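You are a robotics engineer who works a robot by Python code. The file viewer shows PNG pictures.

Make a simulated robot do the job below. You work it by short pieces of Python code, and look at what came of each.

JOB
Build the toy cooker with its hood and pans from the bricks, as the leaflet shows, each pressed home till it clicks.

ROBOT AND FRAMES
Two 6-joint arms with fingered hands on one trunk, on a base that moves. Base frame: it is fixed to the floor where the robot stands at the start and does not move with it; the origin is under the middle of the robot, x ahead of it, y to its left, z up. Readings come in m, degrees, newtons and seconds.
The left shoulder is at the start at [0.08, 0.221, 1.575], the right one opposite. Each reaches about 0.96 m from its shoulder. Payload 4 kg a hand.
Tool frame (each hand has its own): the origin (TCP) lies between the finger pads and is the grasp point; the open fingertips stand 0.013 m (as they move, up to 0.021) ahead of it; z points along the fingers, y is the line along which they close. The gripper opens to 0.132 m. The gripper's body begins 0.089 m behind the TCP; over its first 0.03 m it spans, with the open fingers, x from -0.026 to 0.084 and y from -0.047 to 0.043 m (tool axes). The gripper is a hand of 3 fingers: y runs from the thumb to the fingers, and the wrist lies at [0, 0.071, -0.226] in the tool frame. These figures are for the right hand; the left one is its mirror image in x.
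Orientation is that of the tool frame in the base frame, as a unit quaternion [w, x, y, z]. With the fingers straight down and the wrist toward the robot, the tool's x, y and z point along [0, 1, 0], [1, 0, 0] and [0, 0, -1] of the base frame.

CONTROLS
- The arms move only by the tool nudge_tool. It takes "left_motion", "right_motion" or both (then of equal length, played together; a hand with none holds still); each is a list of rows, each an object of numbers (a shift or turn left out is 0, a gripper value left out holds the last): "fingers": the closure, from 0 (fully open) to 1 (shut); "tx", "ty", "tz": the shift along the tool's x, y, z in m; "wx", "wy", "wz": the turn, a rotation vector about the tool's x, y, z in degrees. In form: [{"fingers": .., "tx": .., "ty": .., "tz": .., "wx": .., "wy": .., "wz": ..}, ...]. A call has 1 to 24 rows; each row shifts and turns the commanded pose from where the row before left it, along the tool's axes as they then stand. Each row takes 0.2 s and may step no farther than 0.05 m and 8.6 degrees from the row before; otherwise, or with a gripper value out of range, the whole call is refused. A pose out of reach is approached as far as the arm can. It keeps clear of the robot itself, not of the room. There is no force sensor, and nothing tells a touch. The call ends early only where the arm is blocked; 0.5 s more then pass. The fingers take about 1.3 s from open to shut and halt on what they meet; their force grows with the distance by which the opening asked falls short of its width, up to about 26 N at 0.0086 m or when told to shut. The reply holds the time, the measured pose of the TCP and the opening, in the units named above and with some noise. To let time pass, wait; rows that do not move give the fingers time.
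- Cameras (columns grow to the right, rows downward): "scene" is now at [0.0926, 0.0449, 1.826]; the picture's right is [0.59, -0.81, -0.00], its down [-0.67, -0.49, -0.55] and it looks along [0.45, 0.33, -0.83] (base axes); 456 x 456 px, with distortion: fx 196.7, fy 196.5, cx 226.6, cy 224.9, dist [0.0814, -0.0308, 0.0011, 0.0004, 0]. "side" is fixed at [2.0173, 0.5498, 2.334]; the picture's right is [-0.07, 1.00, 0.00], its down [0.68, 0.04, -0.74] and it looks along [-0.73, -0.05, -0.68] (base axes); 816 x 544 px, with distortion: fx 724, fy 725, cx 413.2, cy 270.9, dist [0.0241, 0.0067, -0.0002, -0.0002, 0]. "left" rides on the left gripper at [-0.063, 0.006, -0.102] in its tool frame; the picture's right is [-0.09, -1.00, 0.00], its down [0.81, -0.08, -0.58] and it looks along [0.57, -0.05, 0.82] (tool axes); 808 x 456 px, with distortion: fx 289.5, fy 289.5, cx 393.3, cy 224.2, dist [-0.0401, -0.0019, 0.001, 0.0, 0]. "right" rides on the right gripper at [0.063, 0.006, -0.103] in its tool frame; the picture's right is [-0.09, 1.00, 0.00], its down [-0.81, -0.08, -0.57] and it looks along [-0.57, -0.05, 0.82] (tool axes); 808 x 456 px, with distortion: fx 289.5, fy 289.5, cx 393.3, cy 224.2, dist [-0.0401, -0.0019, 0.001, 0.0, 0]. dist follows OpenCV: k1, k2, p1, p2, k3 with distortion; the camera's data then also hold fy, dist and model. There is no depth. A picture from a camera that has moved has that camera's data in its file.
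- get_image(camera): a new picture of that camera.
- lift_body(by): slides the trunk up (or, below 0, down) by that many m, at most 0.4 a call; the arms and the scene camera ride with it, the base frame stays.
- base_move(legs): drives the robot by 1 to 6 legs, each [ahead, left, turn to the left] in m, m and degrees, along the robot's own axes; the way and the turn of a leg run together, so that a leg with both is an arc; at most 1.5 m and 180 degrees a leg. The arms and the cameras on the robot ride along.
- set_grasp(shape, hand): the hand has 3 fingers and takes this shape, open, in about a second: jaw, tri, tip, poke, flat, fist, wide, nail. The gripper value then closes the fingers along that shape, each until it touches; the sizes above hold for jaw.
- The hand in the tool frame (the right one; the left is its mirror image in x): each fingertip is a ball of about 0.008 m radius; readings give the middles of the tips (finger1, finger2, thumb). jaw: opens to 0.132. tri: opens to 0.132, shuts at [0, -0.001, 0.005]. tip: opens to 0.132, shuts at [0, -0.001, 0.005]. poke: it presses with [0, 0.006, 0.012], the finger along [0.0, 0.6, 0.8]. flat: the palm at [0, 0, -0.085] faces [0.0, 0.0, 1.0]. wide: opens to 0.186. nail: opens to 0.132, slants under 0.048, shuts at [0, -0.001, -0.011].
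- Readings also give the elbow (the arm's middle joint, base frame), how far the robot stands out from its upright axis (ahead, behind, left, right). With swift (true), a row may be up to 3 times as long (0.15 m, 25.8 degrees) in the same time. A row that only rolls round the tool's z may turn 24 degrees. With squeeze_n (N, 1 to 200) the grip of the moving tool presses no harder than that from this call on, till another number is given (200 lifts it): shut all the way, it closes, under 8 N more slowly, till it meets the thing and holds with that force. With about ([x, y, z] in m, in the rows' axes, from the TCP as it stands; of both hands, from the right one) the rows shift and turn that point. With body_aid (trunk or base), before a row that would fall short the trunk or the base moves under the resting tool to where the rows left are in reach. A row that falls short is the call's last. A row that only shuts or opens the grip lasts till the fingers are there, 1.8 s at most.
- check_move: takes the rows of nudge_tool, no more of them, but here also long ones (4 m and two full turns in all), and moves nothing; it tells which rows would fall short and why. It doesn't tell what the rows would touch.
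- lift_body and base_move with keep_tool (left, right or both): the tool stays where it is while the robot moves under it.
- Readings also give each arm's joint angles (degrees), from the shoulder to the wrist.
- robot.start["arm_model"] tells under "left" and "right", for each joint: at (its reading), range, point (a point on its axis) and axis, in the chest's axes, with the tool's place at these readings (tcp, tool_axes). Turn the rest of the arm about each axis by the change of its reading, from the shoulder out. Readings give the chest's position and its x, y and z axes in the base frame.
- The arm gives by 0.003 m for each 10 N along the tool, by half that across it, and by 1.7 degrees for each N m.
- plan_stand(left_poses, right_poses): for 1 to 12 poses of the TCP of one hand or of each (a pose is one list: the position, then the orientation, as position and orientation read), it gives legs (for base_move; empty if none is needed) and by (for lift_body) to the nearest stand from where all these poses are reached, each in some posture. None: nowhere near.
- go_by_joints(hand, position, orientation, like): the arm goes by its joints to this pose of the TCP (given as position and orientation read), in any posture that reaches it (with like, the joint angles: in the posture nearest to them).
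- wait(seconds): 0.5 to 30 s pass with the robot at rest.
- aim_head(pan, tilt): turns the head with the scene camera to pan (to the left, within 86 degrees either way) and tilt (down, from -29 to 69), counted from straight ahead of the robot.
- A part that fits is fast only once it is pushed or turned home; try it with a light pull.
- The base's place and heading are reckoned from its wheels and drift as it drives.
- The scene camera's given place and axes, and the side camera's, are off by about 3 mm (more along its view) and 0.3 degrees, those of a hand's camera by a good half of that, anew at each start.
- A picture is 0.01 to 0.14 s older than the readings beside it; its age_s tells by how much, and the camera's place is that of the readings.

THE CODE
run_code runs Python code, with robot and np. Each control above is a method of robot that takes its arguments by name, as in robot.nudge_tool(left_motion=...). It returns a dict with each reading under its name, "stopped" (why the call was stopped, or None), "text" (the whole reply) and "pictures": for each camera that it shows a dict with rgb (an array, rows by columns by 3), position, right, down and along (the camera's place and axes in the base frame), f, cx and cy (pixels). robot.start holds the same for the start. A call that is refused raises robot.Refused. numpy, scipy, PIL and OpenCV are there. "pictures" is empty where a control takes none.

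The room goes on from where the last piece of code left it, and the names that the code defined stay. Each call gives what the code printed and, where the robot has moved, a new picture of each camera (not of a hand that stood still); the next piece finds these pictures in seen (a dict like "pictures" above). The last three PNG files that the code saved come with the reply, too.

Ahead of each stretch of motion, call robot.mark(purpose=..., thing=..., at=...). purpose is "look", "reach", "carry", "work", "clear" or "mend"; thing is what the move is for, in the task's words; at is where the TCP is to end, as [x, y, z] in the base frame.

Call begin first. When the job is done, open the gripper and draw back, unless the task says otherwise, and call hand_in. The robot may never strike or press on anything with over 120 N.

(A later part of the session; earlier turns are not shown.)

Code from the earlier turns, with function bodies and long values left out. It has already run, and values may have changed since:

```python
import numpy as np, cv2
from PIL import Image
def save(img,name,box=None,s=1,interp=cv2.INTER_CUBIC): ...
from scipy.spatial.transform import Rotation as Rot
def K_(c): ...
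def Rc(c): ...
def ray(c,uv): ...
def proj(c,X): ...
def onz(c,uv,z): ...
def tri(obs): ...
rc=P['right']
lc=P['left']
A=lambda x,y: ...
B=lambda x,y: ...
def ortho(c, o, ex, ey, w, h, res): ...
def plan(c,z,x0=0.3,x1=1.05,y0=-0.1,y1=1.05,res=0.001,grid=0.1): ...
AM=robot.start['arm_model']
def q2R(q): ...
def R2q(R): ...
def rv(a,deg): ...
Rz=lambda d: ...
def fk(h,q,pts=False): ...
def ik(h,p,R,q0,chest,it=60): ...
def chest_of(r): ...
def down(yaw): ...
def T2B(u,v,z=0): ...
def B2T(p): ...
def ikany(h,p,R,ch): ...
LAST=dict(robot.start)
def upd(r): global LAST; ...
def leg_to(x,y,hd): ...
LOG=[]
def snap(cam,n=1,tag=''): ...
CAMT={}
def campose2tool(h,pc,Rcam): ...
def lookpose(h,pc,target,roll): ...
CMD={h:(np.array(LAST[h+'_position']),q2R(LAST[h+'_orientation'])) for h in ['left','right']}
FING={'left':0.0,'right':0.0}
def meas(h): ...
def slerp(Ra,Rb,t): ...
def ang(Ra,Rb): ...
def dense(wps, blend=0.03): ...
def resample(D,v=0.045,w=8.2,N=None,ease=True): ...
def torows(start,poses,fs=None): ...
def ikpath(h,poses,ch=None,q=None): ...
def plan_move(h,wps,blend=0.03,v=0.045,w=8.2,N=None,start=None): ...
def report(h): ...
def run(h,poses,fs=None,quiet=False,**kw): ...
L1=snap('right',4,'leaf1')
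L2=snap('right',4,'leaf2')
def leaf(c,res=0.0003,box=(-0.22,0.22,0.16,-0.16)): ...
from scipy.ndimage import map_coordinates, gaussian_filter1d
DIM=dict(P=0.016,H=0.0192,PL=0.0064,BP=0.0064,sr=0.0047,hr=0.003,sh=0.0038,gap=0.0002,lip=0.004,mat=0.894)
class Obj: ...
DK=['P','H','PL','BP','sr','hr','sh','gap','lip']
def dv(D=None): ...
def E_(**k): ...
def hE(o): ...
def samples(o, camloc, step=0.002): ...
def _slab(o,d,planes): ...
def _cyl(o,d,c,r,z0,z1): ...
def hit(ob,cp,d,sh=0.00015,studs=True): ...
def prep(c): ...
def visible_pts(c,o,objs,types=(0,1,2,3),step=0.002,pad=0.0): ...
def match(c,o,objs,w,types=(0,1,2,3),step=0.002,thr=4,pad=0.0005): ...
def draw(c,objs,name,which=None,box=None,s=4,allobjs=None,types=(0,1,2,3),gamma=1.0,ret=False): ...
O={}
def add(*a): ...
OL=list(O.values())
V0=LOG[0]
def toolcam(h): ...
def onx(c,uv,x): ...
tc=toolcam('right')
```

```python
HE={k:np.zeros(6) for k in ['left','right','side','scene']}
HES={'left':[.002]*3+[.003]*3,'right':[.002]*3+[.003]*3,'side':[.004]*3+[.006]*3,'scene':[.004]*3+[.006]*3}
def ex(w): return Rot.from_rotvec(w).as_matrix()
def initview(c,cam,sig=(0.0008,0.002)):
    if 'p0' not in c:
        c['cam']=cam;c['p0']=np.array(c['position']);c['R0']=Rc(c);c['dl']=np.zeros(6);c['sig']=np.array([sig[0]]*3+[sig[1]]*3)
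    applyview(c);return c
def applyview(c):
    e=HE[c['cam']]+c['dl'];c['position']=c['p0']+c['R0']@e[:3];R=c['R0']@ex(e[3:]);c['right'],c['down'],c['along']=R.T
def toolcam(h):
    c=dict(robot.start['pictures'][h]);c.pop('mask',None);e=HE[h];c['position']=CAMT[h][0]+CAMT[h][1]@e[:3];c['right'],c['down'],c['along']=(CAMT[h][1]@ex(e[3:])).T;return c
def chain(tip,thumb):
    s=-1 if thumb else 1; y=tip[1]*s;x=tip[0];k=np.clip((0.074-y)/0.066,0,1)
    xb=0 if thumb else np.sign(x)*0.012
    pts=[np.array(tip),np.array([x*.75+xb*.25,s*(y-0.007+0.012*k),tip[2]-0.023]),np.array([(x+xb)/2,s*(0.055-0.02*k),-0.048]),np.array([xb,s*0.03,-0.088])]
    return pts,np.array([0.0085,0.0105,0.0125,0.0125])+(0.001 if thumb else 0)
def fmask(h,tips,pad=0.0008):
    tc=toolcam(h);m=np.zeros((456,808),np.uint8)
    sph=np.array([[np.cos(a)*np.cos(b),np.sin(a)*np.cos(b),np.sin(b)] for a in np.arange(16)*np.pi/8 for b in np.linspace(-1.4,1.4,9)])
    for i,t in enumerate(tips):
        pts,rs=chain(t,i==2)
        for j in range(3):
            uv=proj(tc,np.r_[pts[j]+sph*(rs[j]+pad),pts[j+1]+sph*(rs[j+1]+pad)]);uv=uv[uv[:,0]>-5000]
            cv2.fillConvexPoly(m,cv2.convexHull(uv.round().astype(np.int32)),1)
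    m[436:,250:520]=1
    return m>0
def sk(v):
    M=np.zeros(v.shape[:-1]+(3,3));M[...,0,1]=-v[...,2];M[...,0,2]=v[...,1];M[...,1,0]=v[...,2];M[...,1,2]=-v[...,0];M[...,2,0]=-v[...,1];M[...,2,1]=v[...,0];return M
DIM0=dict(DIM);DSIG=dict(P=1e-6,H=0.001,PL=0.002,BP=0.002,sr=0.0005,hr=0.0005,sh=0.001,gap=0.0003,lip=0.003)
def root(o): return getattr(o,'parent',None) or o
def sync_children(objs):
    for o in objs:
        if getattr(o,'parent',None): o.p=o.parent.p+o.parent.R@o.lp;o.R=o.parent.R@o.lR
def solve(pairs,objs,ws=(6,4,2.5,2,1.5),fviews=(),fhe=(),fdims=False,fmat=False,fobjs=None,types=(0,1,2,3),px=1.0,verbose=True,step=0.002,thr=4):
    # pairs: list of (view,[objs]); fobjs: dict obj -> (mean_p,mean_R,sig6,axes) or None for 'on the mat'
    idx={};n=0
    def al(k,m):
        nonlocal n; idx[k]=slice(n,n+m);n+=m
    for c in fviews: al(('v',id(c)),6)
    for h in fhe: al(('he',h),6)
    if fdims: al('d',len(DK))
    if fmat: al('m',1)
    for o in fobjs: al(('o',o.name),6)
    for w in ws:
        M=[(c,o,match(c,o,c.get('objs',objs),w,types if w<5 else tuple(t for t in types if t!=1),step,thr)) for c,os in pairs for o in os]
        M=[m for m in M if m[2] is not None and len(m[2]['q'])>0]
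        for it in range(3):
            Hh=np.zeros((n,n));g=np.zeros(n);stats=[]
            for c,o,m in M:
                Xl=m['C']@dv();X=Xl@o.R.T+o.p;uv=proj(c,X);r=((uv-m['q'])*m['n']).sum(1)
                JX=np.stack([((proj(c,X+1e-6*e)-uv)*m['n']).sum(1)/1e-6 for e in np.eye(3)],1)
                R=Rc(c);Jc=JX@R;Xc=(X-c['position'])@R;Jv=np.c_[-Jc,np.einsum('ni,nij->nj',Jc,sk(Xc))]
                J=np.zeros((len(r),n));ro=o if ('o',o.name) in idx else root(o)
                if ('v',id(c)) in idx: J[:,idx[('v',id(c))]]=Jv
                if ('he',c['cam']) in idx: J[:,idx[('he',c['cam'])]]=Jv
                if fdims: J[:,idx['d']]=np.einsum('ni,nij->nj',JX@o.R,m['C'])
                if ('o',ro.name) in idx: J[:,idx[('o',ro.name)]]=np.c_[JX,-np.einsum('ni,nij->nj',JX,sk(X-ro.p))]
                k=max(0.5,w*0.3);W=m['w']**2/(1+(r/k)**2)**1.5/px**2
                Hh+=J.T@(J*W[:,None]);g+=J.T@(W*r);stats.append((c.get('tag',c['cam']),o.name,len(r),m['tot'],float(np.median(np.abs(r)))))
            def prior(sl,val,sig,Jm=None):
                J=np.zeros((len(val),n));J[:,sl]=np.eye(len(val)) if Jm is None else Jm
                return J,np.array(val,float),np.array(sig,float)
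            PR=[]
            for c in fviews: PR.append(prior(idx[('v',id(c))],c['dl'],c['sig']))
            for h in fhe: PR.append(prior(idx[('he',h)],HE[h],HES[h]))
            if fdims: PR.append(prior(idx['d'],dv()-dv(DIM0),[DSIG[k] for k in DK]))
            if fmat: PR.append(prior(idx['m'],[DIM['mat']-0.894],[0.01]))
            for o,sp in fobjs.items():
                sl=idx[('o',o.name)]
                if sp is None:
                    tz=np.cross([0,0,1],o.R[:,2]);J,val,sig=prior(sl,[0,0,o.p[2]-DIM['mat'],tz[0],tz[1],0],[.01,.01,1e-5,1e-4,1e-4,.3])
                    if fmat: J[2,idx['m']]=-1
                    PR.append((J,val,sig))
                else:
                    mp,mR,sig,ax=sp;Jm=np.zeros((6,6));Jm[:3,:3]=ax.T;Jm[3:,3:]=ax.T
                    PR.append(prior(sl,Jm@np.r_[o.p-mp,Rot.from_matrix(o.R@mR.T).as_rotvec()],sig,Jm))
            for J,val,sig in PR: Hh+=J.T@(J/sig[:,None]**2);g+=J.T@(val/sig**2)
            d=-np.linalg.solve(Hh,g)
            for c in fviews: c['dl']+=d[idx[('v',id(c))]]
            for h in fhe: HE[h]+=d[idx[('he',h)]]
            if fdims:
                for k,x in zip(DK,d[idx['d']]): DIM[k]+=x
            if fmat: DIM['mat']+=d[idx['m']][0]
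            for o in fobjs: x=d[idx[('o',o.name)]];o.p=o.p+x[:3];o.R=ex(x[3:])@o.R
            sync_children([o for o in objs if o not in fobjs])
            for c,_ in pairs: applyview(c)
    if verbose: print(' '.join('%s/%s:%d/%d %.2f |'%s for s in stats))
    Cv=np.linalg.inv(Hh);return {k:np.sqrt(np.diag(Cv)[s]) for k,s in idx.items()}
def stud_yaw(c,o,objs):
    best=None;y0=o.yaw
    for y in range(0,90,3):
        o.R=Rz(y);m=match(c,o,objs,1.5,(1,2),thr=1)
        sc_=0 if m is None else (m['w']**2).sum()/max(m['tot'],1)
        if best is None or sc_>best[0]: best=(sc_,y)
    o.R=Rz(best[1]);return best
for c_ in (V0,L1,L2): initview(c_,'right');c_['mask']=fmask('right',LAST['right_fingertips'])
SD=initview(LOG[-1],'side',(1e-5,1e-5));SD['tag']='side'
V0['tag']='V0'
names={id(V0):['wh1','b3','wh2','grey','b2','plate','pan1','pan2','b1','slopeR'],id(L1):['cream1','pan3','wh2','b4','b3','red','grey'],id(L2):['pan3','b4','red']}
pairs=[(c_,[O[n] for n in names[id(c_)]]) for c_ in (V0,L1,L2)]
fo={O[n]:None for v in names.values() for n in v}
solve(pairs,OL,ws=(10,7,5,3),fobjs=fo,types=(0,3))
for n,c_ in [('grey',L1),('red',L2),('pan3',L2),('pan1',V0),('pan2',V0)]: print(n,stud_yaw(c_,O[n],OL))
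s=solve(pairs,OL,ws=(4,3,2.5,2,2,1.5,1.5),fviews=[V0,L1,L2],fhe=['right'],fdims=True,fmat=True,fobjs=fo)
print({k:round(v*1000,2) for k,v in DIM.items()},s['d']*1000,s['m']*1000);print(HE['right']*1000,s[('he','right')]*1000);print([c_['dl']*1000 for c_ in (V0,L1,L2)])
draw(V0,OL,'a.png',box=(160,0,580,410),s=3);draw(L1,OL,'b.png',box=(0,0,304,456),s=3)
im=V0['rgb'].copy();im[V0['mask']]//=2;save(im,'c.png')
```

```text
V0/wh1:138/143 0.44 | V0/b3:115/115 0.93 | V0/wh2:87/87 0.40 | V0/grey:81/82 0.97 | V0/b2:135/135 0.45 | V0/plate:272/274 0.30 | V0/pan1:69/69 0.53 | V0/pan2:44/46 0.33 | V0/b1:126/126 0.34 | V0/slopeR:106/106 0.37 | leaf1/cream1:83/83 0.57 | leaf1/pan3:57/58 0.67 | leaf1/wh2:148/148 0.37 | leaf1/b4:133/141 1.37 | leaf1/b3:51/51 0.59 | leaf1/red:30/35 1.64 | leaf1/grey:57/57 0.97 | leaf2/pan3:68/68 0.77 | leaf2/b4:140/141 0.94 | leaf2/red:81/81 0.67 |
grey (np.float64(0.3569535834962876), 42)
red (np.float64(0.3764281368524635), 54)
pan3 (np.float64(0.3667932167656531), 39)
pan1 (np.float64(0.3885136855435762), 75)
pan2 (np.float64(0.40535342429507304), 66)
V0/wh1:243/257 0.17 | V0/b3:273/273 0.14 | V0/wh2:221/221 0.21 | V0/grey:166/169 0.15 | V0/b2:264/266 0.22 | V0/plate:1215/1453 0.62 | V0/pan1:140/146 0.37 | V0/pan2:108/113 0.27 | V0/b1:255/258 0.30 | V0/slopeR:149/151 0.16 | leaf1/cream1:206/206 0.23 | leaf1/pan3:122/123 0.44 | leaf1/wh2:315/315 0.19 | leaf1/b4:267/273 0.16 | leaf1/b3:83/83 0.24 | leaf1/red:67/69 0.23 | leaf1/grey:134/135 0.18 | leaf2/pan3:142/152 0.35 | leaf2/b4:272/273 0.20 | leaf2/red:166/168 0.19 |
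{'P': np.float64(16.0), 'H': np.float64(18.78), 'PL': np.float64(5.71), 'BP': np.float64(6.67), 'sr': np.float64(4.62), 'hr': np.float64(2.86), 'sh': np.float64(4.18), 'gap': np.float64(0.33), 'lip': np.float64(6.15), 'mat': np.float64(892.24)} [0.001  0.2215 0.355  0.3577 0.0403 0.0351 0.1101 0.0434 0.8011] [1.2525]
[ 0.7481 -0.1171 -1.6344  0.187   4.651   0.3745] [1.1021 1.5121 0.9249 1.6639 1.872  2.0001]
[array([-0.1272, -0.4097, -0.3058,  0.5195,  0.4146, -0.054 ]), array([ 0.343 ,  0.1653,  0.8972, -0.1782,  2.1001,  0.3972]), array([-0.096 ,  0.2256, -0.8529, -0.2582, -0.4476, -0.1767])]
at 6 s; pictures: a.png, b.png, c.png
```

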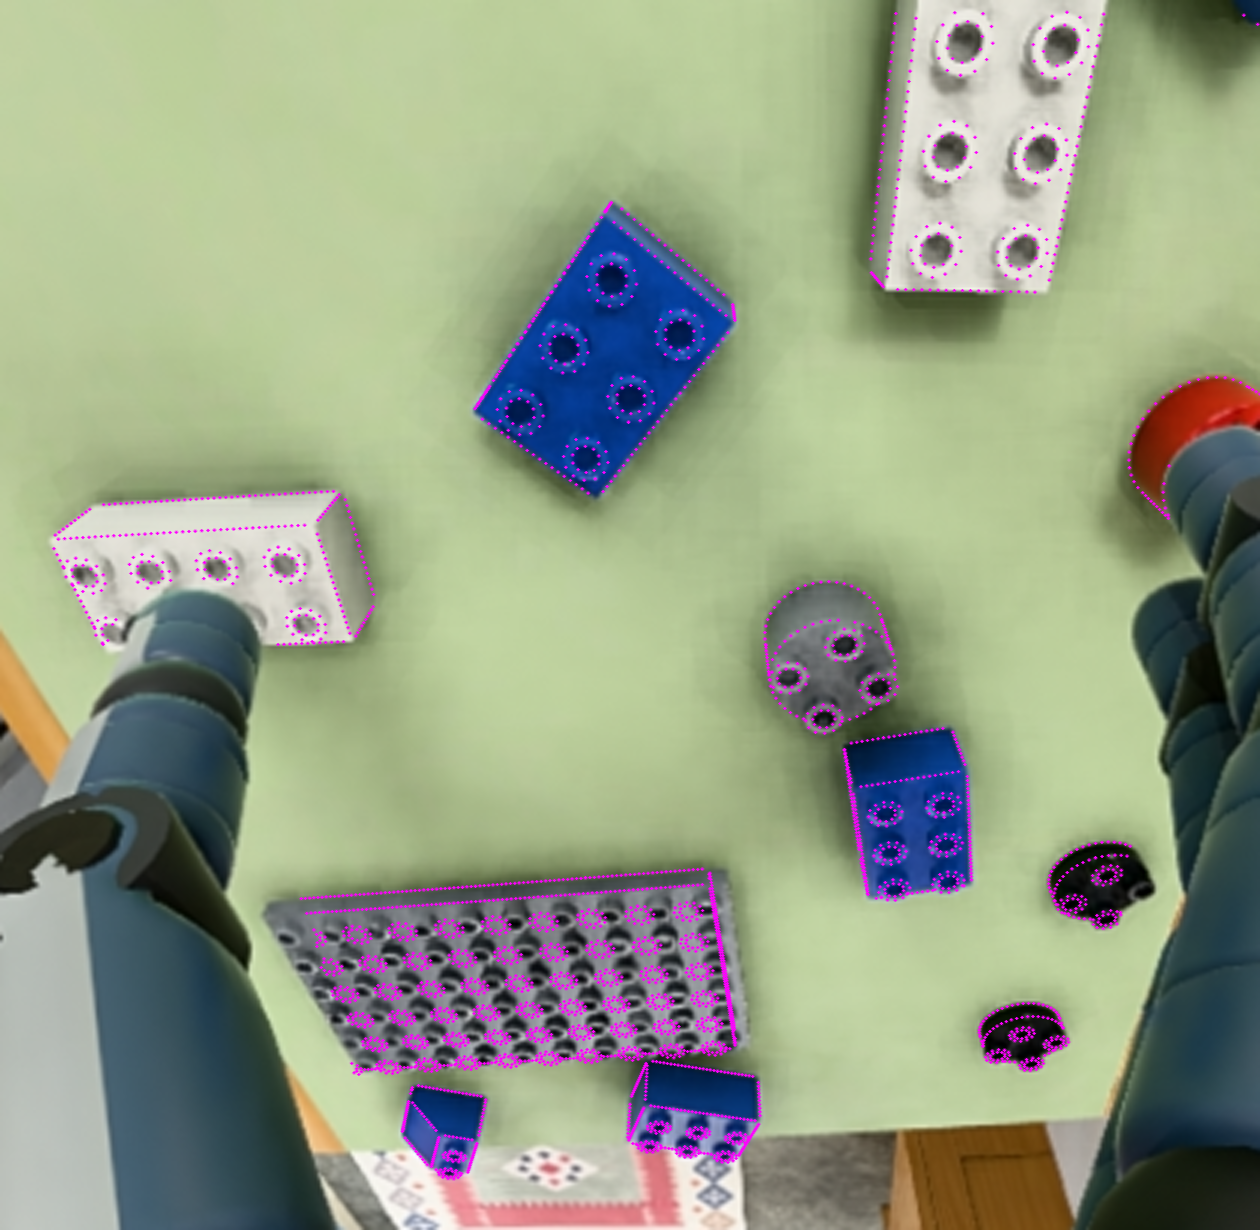

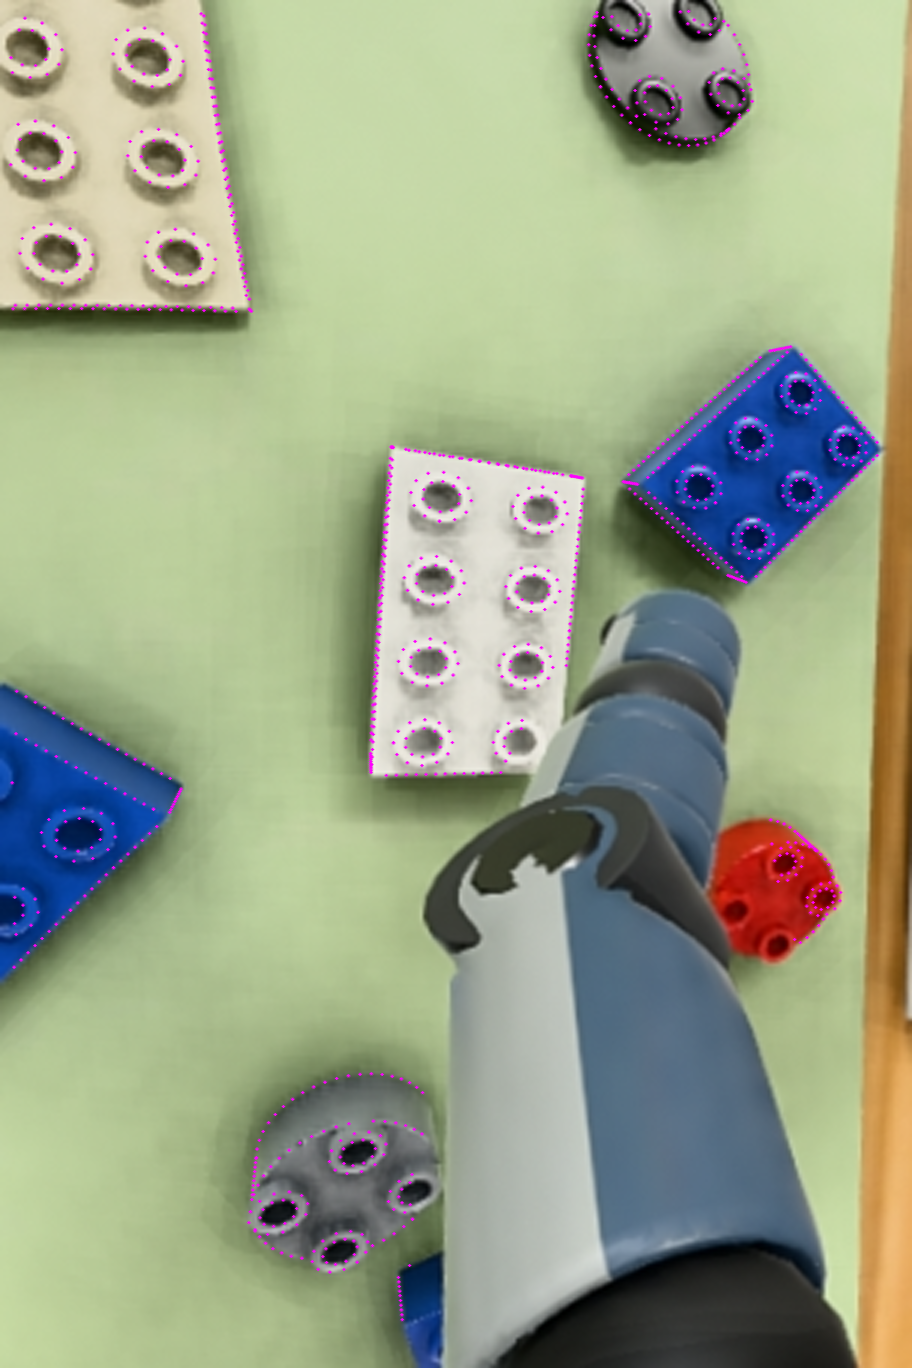

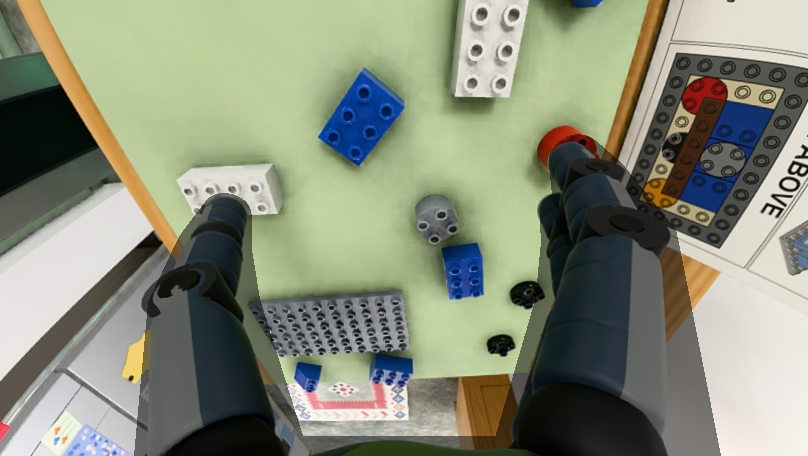

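```python
o=O['plate'];o.p=o.p+o.R@np.array([0.005,0,0])
solve([(V0,[o])],OL,ws=(4,3,2,1.5),fobjs={o:None},types=(0,3));solve([(V0,[o])],OL,ws=(2,1.5),fobjs={o:None})
LC0=initview(dict(lc),'left',(0.004,0.004));LC0['tag']='l0';LC0['mask']=fmask('left',robot.start['left_fingertips'])
RC0=initview(dict(rc),'right',(0.004,0.004));RC0['tag']='r0';RC0['mask']=V0['mask']
for o in OL: o.p[2]=DIM['mat']
known=[O[n] for n in ['wh1','b3','wh2','grey','b2','plate','pan1','pan2','b1','slopeR','cream1']]
solve([(SD,known)],OL,ws=(3,2,1.5,1),fhe=['side'],fobjs={},types=(0,3))
rest=[O[n] for n in ['cream2','win1','win2','L1','L2','b22','yel','brown','slopeL']]
solve([(SD,rest)],OL,ws=(4,3,2,1.5,1),fobjs={o:None for o in rest},types=(0,3))
lv=[O[n] for n in ['cream2','win1','win2','L1','L2','b22','brown','cream1']]
solve([(LC0,lv)],OL,ws=(8,6,4,3),fviews=[LC0],fobjs={},types=(0,3))
solve([(LC0,lv),(SD,rest)],OL,ws=(3,2,2,1.5),fviews=[LC0],fobjs={o:None for o in rest},types=(0,3,2))
print(LC0['dl']*1000,HE['side']*1000)
for o in OL: print(o.name,o.p,round(o.yaw,1))
draw(SD,OL,'a.png',box=(250,255,420,380),s=8,types=(0,3));draw(SD,OL,'b.png',box=(410,255,580,360),s=8,types=(0,3));draw(LC0,OL,'c.png',box=(0,0,420,380),s=3)
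```

```text
V0/plate:268/278 0.26 |
V0/plate:1448/1507 0.44 |
side/wh1:161/165 0.17 | side/b3:124/141 0.08 | side/wh2:150/154 0.21 | side/grey:79/82 0.26 | side/b2:137/137 0.17 | side/plate:364/371 0.16 | side/pan1:62/68 0.17 | side/pan2:61/64 0.30 | side/b1:112/138 0.17 | side/slopeR:113/128 0.17 | side/cream1:163/184 0.20 |
side/cream2:172/180 0.15 | side/win1:133/140 0.14 | side/win2:138/142 0.17 | side/L1:154/158 0.17 | side/L2:149/161 0.10 | side/b22:109/113 0.14 | side/yel:77/81 0.24 | side/brown:208/208 0.11 | side/slopeL:101/128 0.22 |
l0/cream2:165/184 0.36 | l0/win1:68/68 0.68 | l0/win2:135/135 0.28 | l0/L1:90/95 0.47 | l0/L2:24/24 0.10 | l0/b22:93/93 0.39 | l0/brown:134/134 0.47 | l0/cream1:64/66 0.89 |
l0/cream2:315/344 0.29 | l0/win1:67/67 0.11 | l0/win2:156/161 0.22 | l0/L1:136/152 0.37 | l0/L2:23/24 0.07 | l0/b22:130/133 0.28 | l0/brown:247/257 0.36 | l0/cream1:66/89 0.14 | side/cream2:340/340 0.22 | side/win1:169/170 0.23 | side/win2:167/172 0.26 | side/L1:225/238 0.23 | side/L2:232/241 0.17 | side/b22:148/153 0.20 | side/yel:119/120 0.27 | side/brown:376/388 0.26 | side/slopeL:133/148 0.22 |
[ 1.6238  0.0189 -0.4343  0.3374  1.9286  2.2363] [-2.6255  0.9403  9.1796 -2.1854  2.5951 -0.3465]
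plate [0.6438 0.1597 0.8922] 13.1
slopeR [0.6094 0.0561 0.8922] 169.5
b1 [0.7148 0.087  0.8922] -8.8
pan1 [0.8375 0.1461 0.8922] 74.0
pan2 [0.8337 0.2343 0.8922] 67.5
pan3 [0.7386 0.5678 0.8922] 37.0
b2 [0.7596 0.2628 0.8922] 108.7
grey [0.7236 0.3175 0.8922] 43.7
red [0.8008 0.3804 0.8922] 52.7
wh1 [0.5714 0.3234 0.8922] 9.6
b3 [0.662  0.3858 0.8922] 58.3
wh2 [0.7275 0.4407 0.8922] 96.4
b4 [0.7753 0.4881 0.8922] 59.5
cream1 [0.6433 0.5079 0.8922] 19.4
cream2 [0.4606 0.6924 0.8922] 7.4
win1 [0.7152 0.6357 0.8922] 60.5
win2 [0.5123 0.6061 0.8922] -14.5
L1 [0.6345 0.6506 0.8922] 110.6
L2 [0.5891 0.8666 0.8922] 14.9
b22 [0.5817 0.5963 0.8922] -21.0
yel [0.6505 0.7285 0.8922] -7.4
brown [0.5408 0.788  0.8922] -3.5
slopeL [0.6329 0.8208 0.8922] -10.6
at 6 s; pictures: a.png, b.png, c.png
```

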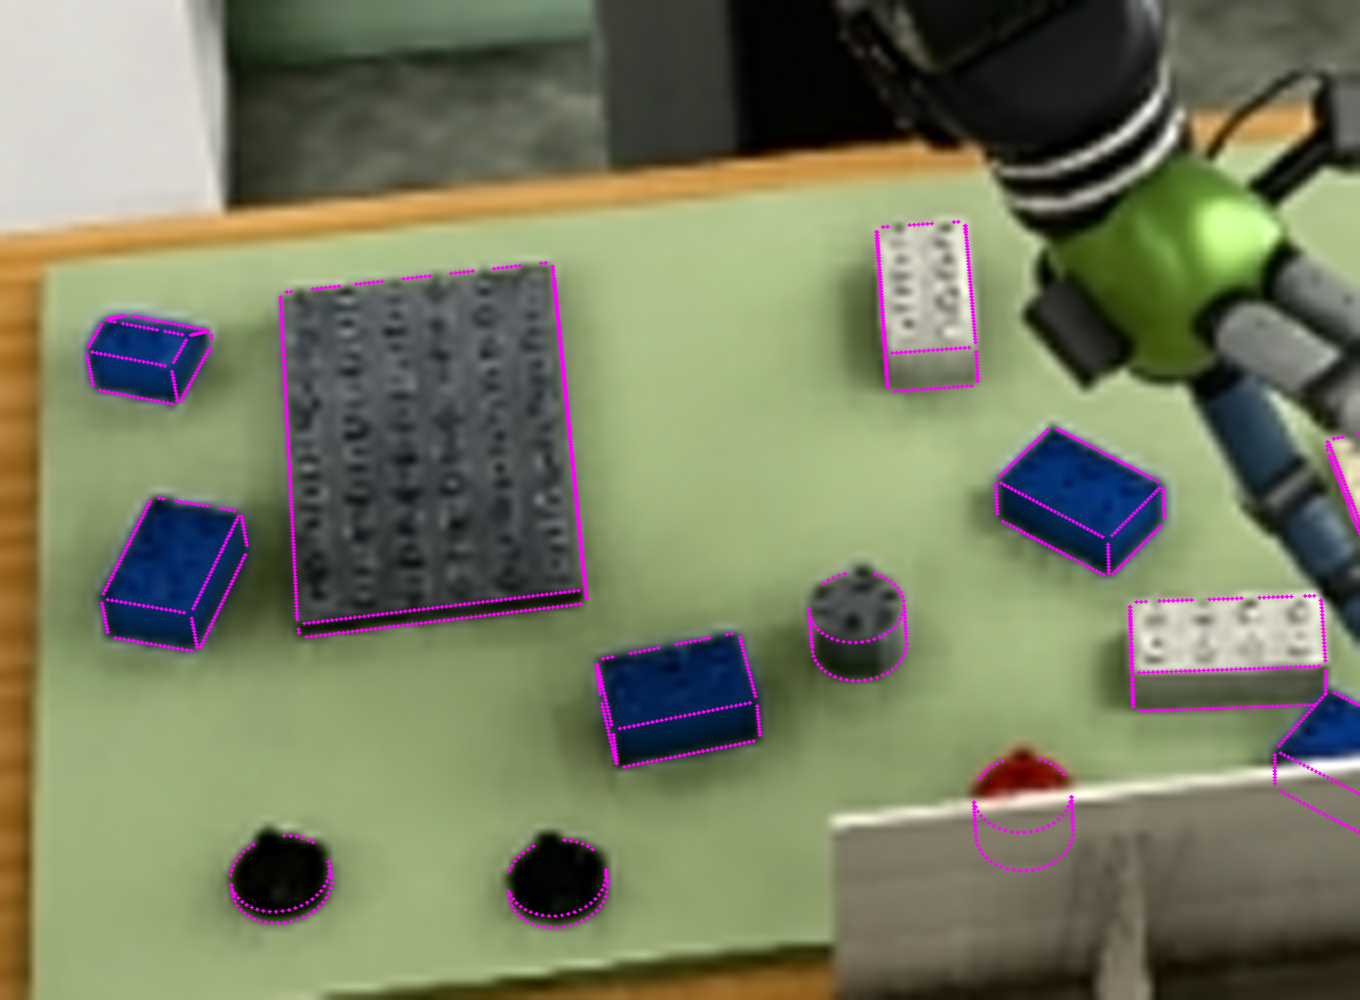

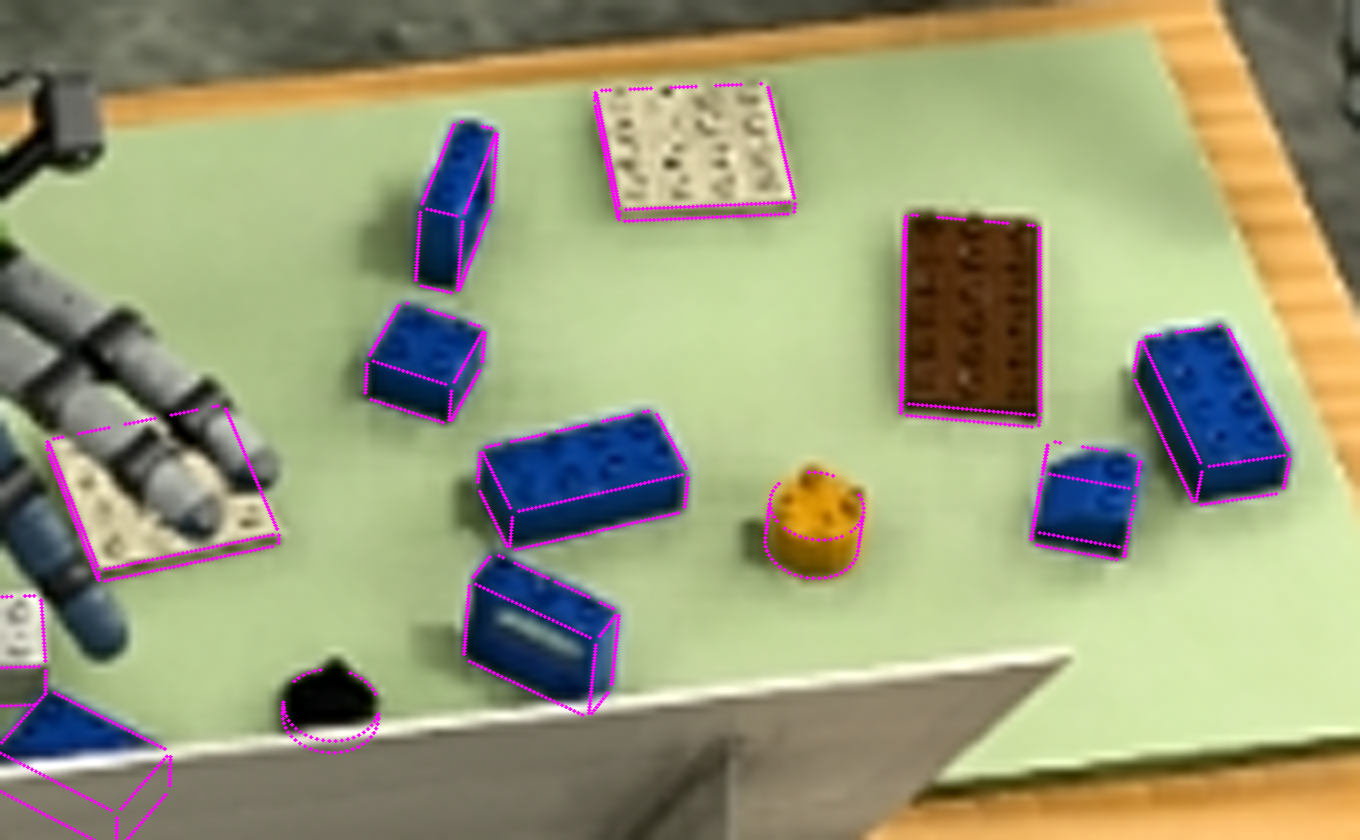

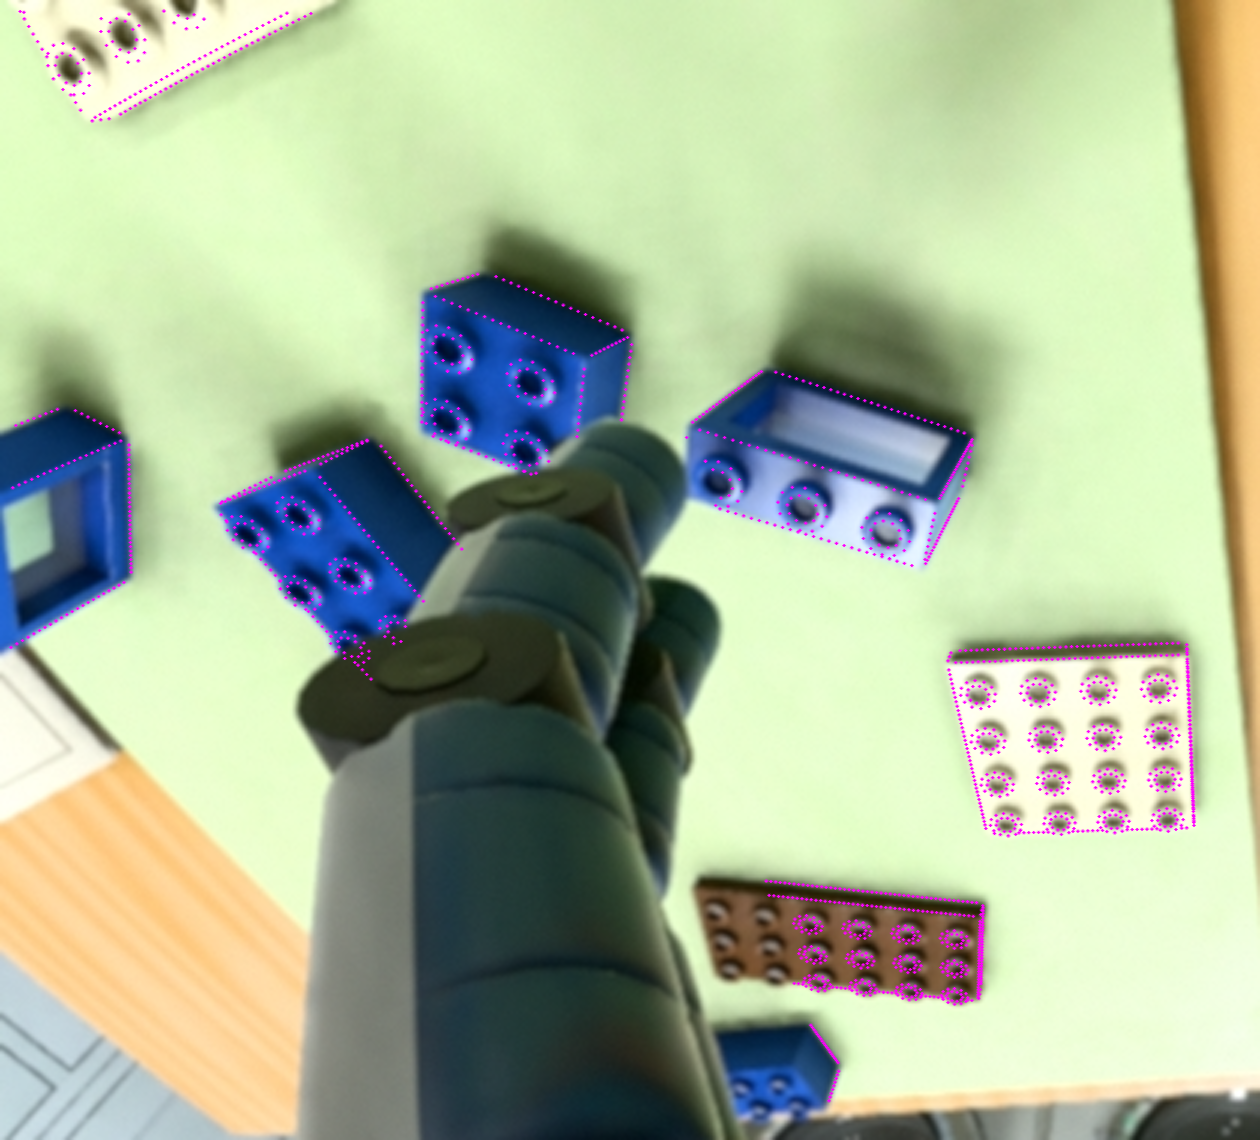

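```python
O['slopeL'].R=Rz(-100.6)
solve([(SD,[O['slopeL']])],OL,ws=(2,1.5,1),fobjs={O['slopeL']:None},types=(0,3))
def shoulder(h,ch): return ch[0]+ch[1]@np.array(AM[h]['point'][1])
def ikdown(h,p,yaw,ch,R=None):
    R=down(yaw) if R is None else R
    s=shoulder(h,ch);w=np.array(p)+R@np.array([0,0.071,-0.226]);az=np.degrees(np.arctan2(w[1]-s[1],w[0]-s[0]))
    d=(yaw-az+180)%360-180;hd=np.degrees(np.arctan2(ch[1][1,0],ch[1][0,0]));sg=1 if h=='left' else -1
    q0=[sg*(az-hd),30,0,60,sg*38*np.sin(np.radians(d)),-80,sg*np.clip(d*0.95,-165,165)]
    q,e=ik(h,p,R,q0,ch,40);return q,e
def okstr(h,p,yaw,ch):
    q,e=ikdown(h,p,yaw,ch)
    return '%4d[%3d,%4d,%4d]%s'%(yaw%360,q[3],q[5],q[6],' ' if e<5e-4 else 'X')
cp=np.array([0.1335,0.2445,0]);cR=Rz(11.9)
for cz in [1.574,1.52]:
    ch=(cp+[0,0,cz],cR);print('chest',cz)
    for h in ['left','right']:
        for dx in [-0.045,0.045]:
            for z in [0.915,0.97,1.04]:
                p=O['plate'].p+O['plate'].R@np.array([dx,0,0]);p[2]=z
                print(h,dx,z,' '.join(okstr(h,p,13.1+k*90,ch) for k in range(4)))
    for o in OL[1:]:
        for h in ['left','right']:
            if h=='right' and o.p[1]>0.55 or h=='left' and o.p[1]<0.35: continue
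            p=o.p+[0,0,0.04 if o.kind=='win' else 0.018]
            print('%7s %5s'%(o.name,h),' '.join(okstr(h,p,o.yaw+k*90,ch) for k in range(4)))
```

```text
side/slopeL:139/145 0.12 |
chest 1.574
left -0.045 0.915   13[ 27, -97,  40]X  103[ 60, -55, 120]   193[ 58, -60,-110]   283[ 27,-101, -33]X
left -0.045 0.97   13[ 37,-105,  45]   103[ 72, -63, 127]   193[ 70, -68,-117]   283[ 32,-107, -36] 
left -0.045 1.04   13[ 56,-115,  53]X  103[ 84, -74, 133]   193[ 82, -78,-124]   283[ 53,-115, -43]X
left 0.045 0.915   13[ 22, -99,  35]X  103[ 32, -50, 106]   193[ 35, -48,-110]   283[ 22, -97, -38]X
left 0.045 0.97   13[ 26,-104,  38]X  103[ 52, -61, 116]   193[ 53, -59,-120]   283[ 25,-102, -40]X
left 0.045 1.04   13[  2, -97,  35]X  103[ 66, -71, 124]   193[ 67, -70,-128]   283[  6, -98, -39]X
right -0.045 0.915   13[ 76,-115,   4]X  103[ 86, -96, -76]   193[ 99, -46,-172]X  283[ 88, -92,  82] 
right -0.045 0.97   13[ 89,-115,   4]X  103[ 96,-104, -82]   193[109, -55,-172]X  283[ 98, -99,  88] 
right -0.045 1.04   13[105,-115,   6]X  103[107,-112, -90]   193[119, -67,-172]X  283[109,-107,  96] 
right 0.045 0.915   13[ 51,-115,   3]X  103[ 69, -92, -76]   193[ 85, -46,-172]X  283[ 71, -88,  81] 
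right 0.045 0.97   13[ 66,-115,   3]X  103[ 80, -99, -82]   193[ 95, -55,-172]X  283[ 82, -96,  87] 
right 0.045 1.04   13[ 82,-115,   4]X  103[ 91,-108, -90]   193[106, -67,-172]X  283[ 93,-104,  95] 
 slopeR right  169[ 98, -47,-158]   259[ 90, -86,  88]   349[ 76,-115,  12]X   79[ 85,-101, -69] 
     b1 right  351[ 46,-113,  13]    81[ 61, -96, -66]   171[ 82, -47,-156]   261[ 70, -80,  89] 
   pan1 right   73[ 22, -89, -50]X  163[ 46, -42,-135]   253[ 26, -59,  88]   343[ 22,-103,  21]X
   pan2 right   67[ 22, -96, -40]X  157[ 31, -45,-111]   247[ 23, -48,  99]   337[ 22, -99,  33]X
   pan3  left   36[ 24,-104,  23]X  126[ 34, -61,  92]   216[ 49, -44,-133]   306[ 22, -90, -49]X
     b2 right  108[ 28, -79, -66]   198[ 62, -40,-171]   288[ 37, -77,  75]    18[  2, -95,   3]X
   grey right   43[  2, -94,  -9]X  133[ 45, -74, -84]   223[ 64, -43, 157]   313[ 26, -83,  59] 
    red  left   52[ 22, -91,  50]X  142[  2, -24, 109]X  232[ 22, -55, -92]X  322[ 22,-103, -24]X
    red right   52[ 22,-105, -17]X  142[ 22, -61, -86]X  232[  7, -23, 125]X  322[ 22, -87,  56]X
    wh1 right    9[ 61,-115,  30]X   99[ 67,-107, -53]   189[ 87, -55,-132]   279[ 82, -71, 105] 
     b3  left   58[ 43, -94,  57]   148[ 72, -48, 145]   238[ 61, -73, -94]   328[ 12, -97, -16]X
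     b3 right   58[  2, -93, -13]X  148[ 52, -73, -89]   238[ 66, -45, 150]   328[ 30, -88,  57] 
    wh2  left   96[ 31, -72,  77]   186[ 58, -40,-162]   276[ 24, -81, -61]X    6[ 30,-107,   8]X
    wh2 right   96[ 22, -93, -45]X  186[ 29, -40,-118]   276[ 18, -51,  92]X    6[ 22,-102,  28]X
     b4  left   59[ 22, -92,  47]X  149[ 34, -40, 123]   239[ 17, -52, -89]X  329[ 22,-102, -26]X
     b4 right   59[ 22,-106, -16]X  149[ 22, -62, -88]X  239[ 25, -31, 148]X  329[ 22, -86,  58]X
 cream1  left   19[ 36,-109,  13]   109[ 66, -79,  89]   199[ 78, -47,-155]   289[ 55, -95, -64] 
 cream1 right   19[ 22,-102,  25]X  109[ 22, -92, -47]X  199[ 38, -41,-126]   289[ 12, -51,  85]X
 cream2  left    7[ 74,-115, -28]X   97[ 79,-108,  56]   187[ 95, -54, 135]   277[ 91, -75,-101] 
   win1  left   60[ 26,-101,  37]X  150[ 53, -58, 115]   240[ 54, -57,-116]   330[ 26,-100, -38]X
   win2  left  345[ 79,-115, -35]X   75[ 82,-114,  53]   165[ 98, -61, 129]   255[ 95, -73,-109] 
     L1  left  110[ 54, -85,  76]   200[ 74, -43,-172]X  290[ 54, -85, -76]    20[ 12, -98,   0]X
     L2  left   14[ 25,-104, -23]X  104[ 22, -90,  49]X  194[ 51, -44, 133]   284[ 36, -61, -93] 
    b22  left  338[ 58,-113, -34]    68[ 62,-108,  48]   158[ 84, -58, 126]   248[ 81, -67,-110] 
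    yel  left  352[ 30,-102, -29]X   82[ 26, -94,  44]X  172[ 59, -51, 126]   262[ 53, -62,-104] 
  brown  left  356[ 39,-104, -37]    86[ 41,-103,  40]   176[ 72, -59, 119]   266[ 71, -61,-115] 
 slopeL  left  257[ 45, -50,-115]   347[ 22, -96, -39]X   77[ 22, -98,  33]X  167[ 42, -54, 107] 
chest 1.52
left -0.045 0.915   13[ 36,-105,  45]   103[ 72, -63, 127]   193[ 70, -68,-117]   283[ 31,-107, -36] 
left -0.045 0.97   13[ 52,-115,  51]X  103[ 82, -71, 132]   193[ 80, -76,-122]   283[ 49,-115, -42]X
left -0.045 1.04   13[ 65,-115,  59]X  103[ 91, -81, 137]   193[ 89, -85,-128]   283[ 63,-115, -49]X
left 0.045 0.915   13[ 26,-104,  38]X  103[ 52, -61, 116]   193[ 53, -59,-120]   283[ 25,-102, -40]X
left 0.045 0.97   13[  2, -96,  34]X  103[ 64, -69, 122]   193[ 65, -67,-126]   283[  2, -95, -37]X
left 0.045 1.04   13[ 34,-115,  44]X  103[ 74, -79, 129]   193[ 75, -77,-132]   283[ 36,-115, -48]X
right -0.045 0.915   13[ 88,-115,   4]X  103[ 96,-103, -82]   193[108, -55,-172]X  283[ 98, -98,  88] 
right -0.045 0.97   13[101,-115,   5]X  103[105,-110, -88]   193[117, -64,-172]X  283[107,-105,  94] 
right -0.045 1.04   13[123,-115,   9]X  103[114,-115, -97]X  193[127, -77,-172]X  283[116,-114, 103] 
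right 0.045 0.915   13[ 65,-115,   3]X  103[ 80, -99, -82]   193[ 95, -55,-172]X  283[ 81, -96,  87] 
right 0.045 0.97   13[ 78,-115,   4]X  103[ 88,-106, -88]   193[104, -64,-172]X  283[ 90,-102,  93] 
right 0.045 1.04   13[ 95,-115,   5]X  103[ 98,-114, -96]   193[113, -76,-172]X  283[ 99,-111, 101] 
 slopeR right  169[108, -56,-160]   259[100, -93,  94]   349[ 89,-115,  14]X   79[ 95,-108, -74] 
     b1 right  351[ 61,-115,  15]X   81[ 73,-104, -72]   171[ 92, -56,-159]   261[ 81, -88,  95] 
   pan1 right   73[ 22, -93, -52]X  163[ 61, -52,-141]   253[ 49, -70,  99]   343[ 29,-110,  23]X
   pan2 right   67[ 22,-100, -41]X  157[ 51, -56,-122]   247[ 48, -60, 112]   337[ 24,-104,  35]X
   pan3  left   36[  2, -96,  21]X  126[ 53, -71, 102]   216[ 63, -54,-140]   306[ 25, -94, -52]X
     b2 right  108[ 50, -91, -75]   198[ 74, -50,-172]X  288[ 54, -86,  84]    18[  2, -99,   3]X
   grey right   43[ 15,-105, -11]X  133[ 60, -83, -91]   223[ 75, -52, 160]   313[ 49, -96,  68] 
    red  left   52[ 22, -95,  51]X  142[ 39, -45, 133]   232[  7, -54, -87]X  322[ 22,-107, -25]X
    red right   52[ 22,-109, -18]X  142[ 21, -64, -87]X  232[ 43, -43, 145]   322[ 22, -90,  57]X
    wh1 right    9[ 74,-115,  34]X   99[ 78,-115, -58]X  189[ 97, -63,-137]   279[ 93, -79, 110] 
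     b3  left   58[ 59,-104,  64]   148[ 83, -56, 149]   238[ 73, -81,-100]   328[ 45,-115, -21]X
     b3 right   58[ 27,-110, -16]   148[ 65, -81, -96]   238[ 77, -54, 154]   328[ 51, -99,  65] 
    wh2  left   96[ 51, -82,  87]   186[ 70, -50,-165]   276[ 41, -91, -69]     6[  2, -99,   7]X
    wh2 right   96[ 22, -97, -47]X  186[ 50, -52,-130]   276[ 40, -62, 104]     6[ 24,-107,  29]X
     b4  left   59[ 22, -96,  48]X  149[ 53, -52, 133]   239[ 42, -64,-102]   329[ 26,-108, -28]X
     b4 right   59[ 22,-110, -16]X  149[ 22, -65, -89]X  239[  8, -27, 138]X  329[ 22, -90,  60]X
 cream1  left   19[ 54,-115,  15]X  109[ 77, -86,  96]   199[ 88, -56,-158]   289[ 68,-103, -71] 
 cream1 right   19[ 28,-108,  27]X  109[ 22, -95, -49]X  199[ 55, -52,-134]   289[ 44, -66, 102] 
 cream2  left    7[ 86,-115, -31]X   97[ 89,-115,  61]X  187[105, -62, 139]   277[101, -82,-107] 
   win1  left   60[  6, -95,  34]X  150[ 66, -66, 121]   240[ 66, -65,-123]   330[  8, -95, -36]X
   win2  left  345[ 90,-115, -40]X   75[ 91,-115,  58]X  165[108, -69, 134]   255[105, -81,-115] 
     L1  left  110[ 67, -93,  82]   200[ 85, -53,-172]X  290[ 67, -93, -82]    20[ 44,-115,   0]X
     L2  left   14[  2, -96, -21]X  104[  5, -86,  46]X  194[ 64, -54, 140]   284[ 54, -71,-102] 
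    b22  left  338[ 71,-115, -39]X   68[ 74,-115,  53]X  158[ 94, -66, 131]   248[ 91, -75,-115] 
    yel  left  352[ 12, -99, -28]    82[ 33,-101,  48]   172[ 71, -60, 132]   262[ 66, -70,-111] 
  brown  left  356[ 56,-115, -42]X   86[ 57,-114,  46]   176[ 83, -67, 124]   266[ 82, -69,-121] 
 slopeL  left  257[ 60, -60,-123]   347[ 29,-102, -42]X   77[ 30,-105,  37]X  167[ 58, -63, 115]
at 6 s; pictures: none, as the robot has not moved
```

```python
def tiltout(h,p,R,deg):
    s=shoulder(h,chest_of(LAST));w=np.array(p)+R@np.array([0,0.071,-0.226]);d=w-s;d[2]=0;d/=np.linalg.norm(d)
    return rv(np.cross(d,[0,0,1]),deg)@R
def fw(width): return float(np.clip(1-width/0.132,0,1))
def run2(pl,pr,fl=None,fr=None,**kw):
    assert len(pl)==len(pr)
    for i in range(0,len(pl),24):
        a,b=pl[i:i+24],pr[i:i+24];fa=None if fl is None else fl[i:i+24];fb=None if fr is None else fr[i:i+24]
        r=upd(robot.nudge_tool(left_motion=torows(CMD['left'],a,fa),right_motion=torows(CMD['right'],b,fb),**kw))
        CMD['left']=a[-1];CMD['right']=b[-1]
        for h,ff in(('left',fa),('right',fb)):
            for f in ff or []:
                if f is not None: FING[h]=f
        if r['stopped']: print('STOPPED',r['text']);break
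    report('left');report('right');return r
def ramp(h,f,n,i0=0,i1=None):
    i1=n if i1 is None else i1
    return [float(FING[h]+(f-FING[h])*np.clip((i+1-i0)/(i1-i0),0,1)) for i in range(n)]
def show(h,poses):
    Q,E=ikpath(h,poses);print(h,len(poses),'rows; max err %.4f'%E.max(),'q4 min %.0f q6 min %.1f q7'%(Q[:,3].min(),Q[:,5].min()),Q[:,6].round(0)[[0,-1]],'bad rows',np.where(E>5e-4)[0],'z min %.3f'%min(p[2] for p,_ in poses))
    return Q
def chk(h,poses):
    rows=torows(CMD[h],poses[:24]);t=robot.check_move(**{h+'_motion':rows})['text'];print(t);return t
CMD['right']=(CMD['right'][0]+np.array([-0.0015,-0.0036,0.0007]),CMD['right'][1])
o=O['win2'];yw=o.yaw+90
hov=o.p+[0,0,0.0384+0.04]
mid=np.array([0.50,0.76,0.99])
wl=[(mid,tiltout('left',mid,down(42),14)),(hov,tiltout('left',hov,down(yw),7))]
m1=np.array([0.72,0.30,1.04]);park=np.array([0.625,-0.045,0.965])
wr=[(m1,tiltout('right',m1,down(75),20)),(np.array([0.64,0.04,1.0]),down(140)),(park,down(162))]
pr=plan_move('right',wr,blend=0.1);pl=plan_move('left',wl,blend=0.1,N=len(pr))
print(show('left',pl).round(0)[:,[3,5,6]].T);print(show('right',pr).round(0)[:,[3,5,6]].T)
chk('left',pl+[(o.p+[0,0,0.04],down(yw))]);chk('right',pr)
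```

```text
left 19 rows; max err 0.0811 q4 min 54 q6 min -115.0 q7 [-43.  54.] bad rows [ 0  1  2  3  4  5  6  7  8  9 10 11 12 13 14 15 16 17 18] z min 0.971
[[  54.   59.   64.   68.   72.   76.   79.   82.   84.   86.   88.   89.   91.   92.   92.   93.   94.   95.   95.]
 [-115. -115. -115. -115. -115. -115. -115. -115. -115. -115. -115. -115. -115. -115. -115. -115. -115. -115. -115.]
 [ -43.  -39.  -35.  -30.  -25.  -19.  -13.   -7.   -1.    5.   12.   18.   24.   30.   36.   41.   46.   52.   54.]]
right 19 rows; max err 0.0014 q4 min 57 q6 min -109.0 q7 [ -16. -172.] bad rows [18] z min 0.965
[[  57.   63.   68.   72.   76.   79.   83.   87.   90.   94.   97.  100.  103.  105.  107.  108.  108.  107.  106.]
 [ -72.  -81.  -89.  -96. -102. -106. -109. -109. -107. -104. -100.  -95.  -90.  -84.  -77.  -70.  -63.  -57.  -55.]
 [ -16.  -18.  -22.  -26.  -31.  -37.  -45.  -54.  -64.  -74.  -84.  -93. -103. -113. -123. -135. -148. -164. -172.]]
left hand would fall short: row 1, 2, 3, 4, 5, 6, 7, 8, 9, 10, 11, 12, 13, 14, 15, 16, 17, 18, 19 (row 1: joint 5 at its end (1 is at the shoulder); short by 0.009 m and 2.0 degrees; another posture of the arm reaches the last pose; with body_aid the robot looks for a place from which the rows are in reach)
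left fingertips at the last pose, as now bent (base frame): [[0.541, 0.671, 0.93], [0.518, 0.677, 0.93], [0.492, 0.529, 0.931]]
every row is in reach
right fingertips at the last pose, as now bent (base frame): [[0.55, -0.033, 0.959], [0.558, -0.011, 0.959], [0.696, -0.068, 0.96]]
at 6 s; pictures: scene, side
```

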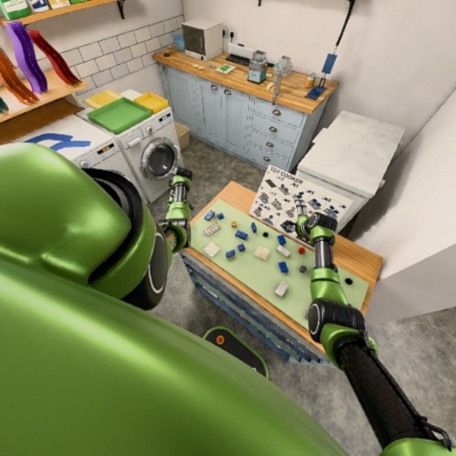

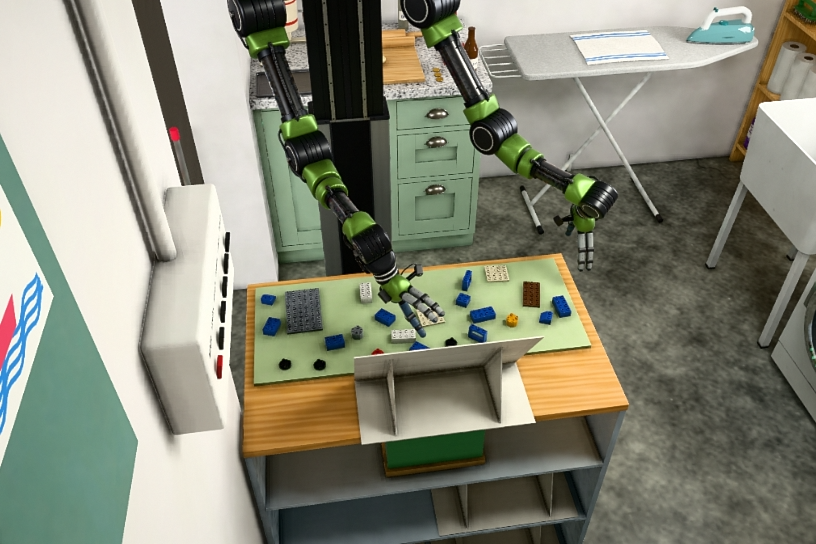

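```python
o=O['win1'];yw=o.yaw+90
hov=o.p+[0,0,0.0384+0.04]
wl=[(np.array([0.545,0.86,0.985]),tiltout('left',[0.545,0.86,0.985],down(50),6)),(np.array([0.67,0.73,0.985]),down(105)),(hov,down(yw))]
m1=np.array([0.72,0.30,1.04]);park=np.array([0.555,-0.03,0.965])
wr=[(m1,tiltout('right',m1,down(75),20)),(np.array([0.60,0.05,1.0]),down(130)),(park,down(150))]
pr=plan_move('right',wr,blend=0.1);pl=plan_move('left',wl,blend=0.1,N=len(pr));pr=plan_move('right',wr,blend=0.1,N=len(pl))
print(show('left',pl).round(0)[:,[3,5,6]].T);print(show('right',pr).round(0)[:,[3,5,6]].T)
chk('left',pl+[(o.p+[0,0,0.04],down(yw))]);chk('right',pr)
print([round(float(np.linalg.norm(a[0]-b[0])),2) for a,b in zip(pl,pr)])
print([round(float(min((pp+RR@np.array(t))[2] for t in [(0,0.074,0.013),(0,-0.075,0.013)])),3) for pp,RR in pr])
```

```text
left 18 rows; max err 0.0244 q4 min 44 q6 min -115.0 q7 [-39. 120.] bad rows [0 1 2 3 4 5] z min 0.971
[[  49.   48.   46.   45.   45.   44.   44.   44.   44.   45.   47.   50.   53.   55.   58.   60.   62.   63.]
 [-115. -115. -115. -115. -115. -115. -115. -112. -109. -105. -101.  -96.  -91.  -85.  -79.  -73.  -67.  -65.]
 [ -39.  -29.  -18.   -7.    4.   14.   25.   35.   45.   54.   63.   72.   80.   89.   97.  106.  115.  120.]]
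right 18 rows; max err 0.0000 q4 min 56 q6 min -110.1 q7 [ -15. -153.] bad rows [] z min 0.965
[[  56.   63.   68.   72.   75.   79.   83.   87.   91.   96.  100.  104.  107.  110.  112.  114.  114.  114.]
 [ -72.  -81.  -89.  -96. -102. -106. -109. -110. -109. -107. -103.  -98.  -93.  -86.  -78.  -69.  -60.  -56.]
 [ -15.  -18.  -21.  -25.  -30.  -36.  -43.  -52.  -62.  -72.  -81.  -91. -100. -109. -119. -131. -145. -153.]]
left hand would fall short: row 1, 2, 3, 4, 5, 6, 7, 8, 9, 10, 11, 12, 13, 14, 15, 16, 17, 18 (row 1: joint 5 at its end (1 is at the shoulder); short by 0.01 m and 3.0 degrees; another posture of the arm reaches the last pose; with body_aid the robot looks for a place from which the rows are in reach)
left fingertips at the last pose, as now bent (base frame): [[0.655, 0.678, 0.93], [0.644, 0.658, 0.93], [0.779, 0.595, 0.931]]
every row is in reach
right fingertips at the last pose, as now bent (base frame): [[0.484, -0.004, 0.959], [0.496, 0.017, 0.959], [0.619, -0.068, 0.96]]
[0.56, 0.55, 0.54, 0.53, 0.53, 0.53, 0.53, 0.54, 0.55, 0.56, 0.57, 0.58, 0.6, 0.62, 0.64, 0.66, 0.68, 0.68]
[0.99, 0.99, 0.991, 0.993, 0.996, 0.999, 1.002, 1.004, 1.004, 1.002, 1.0, 0.997, 0.993, 0.988, 0.98, 0.97, 0.958, 0.952]
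at 6 s; pictures: scene, side
```

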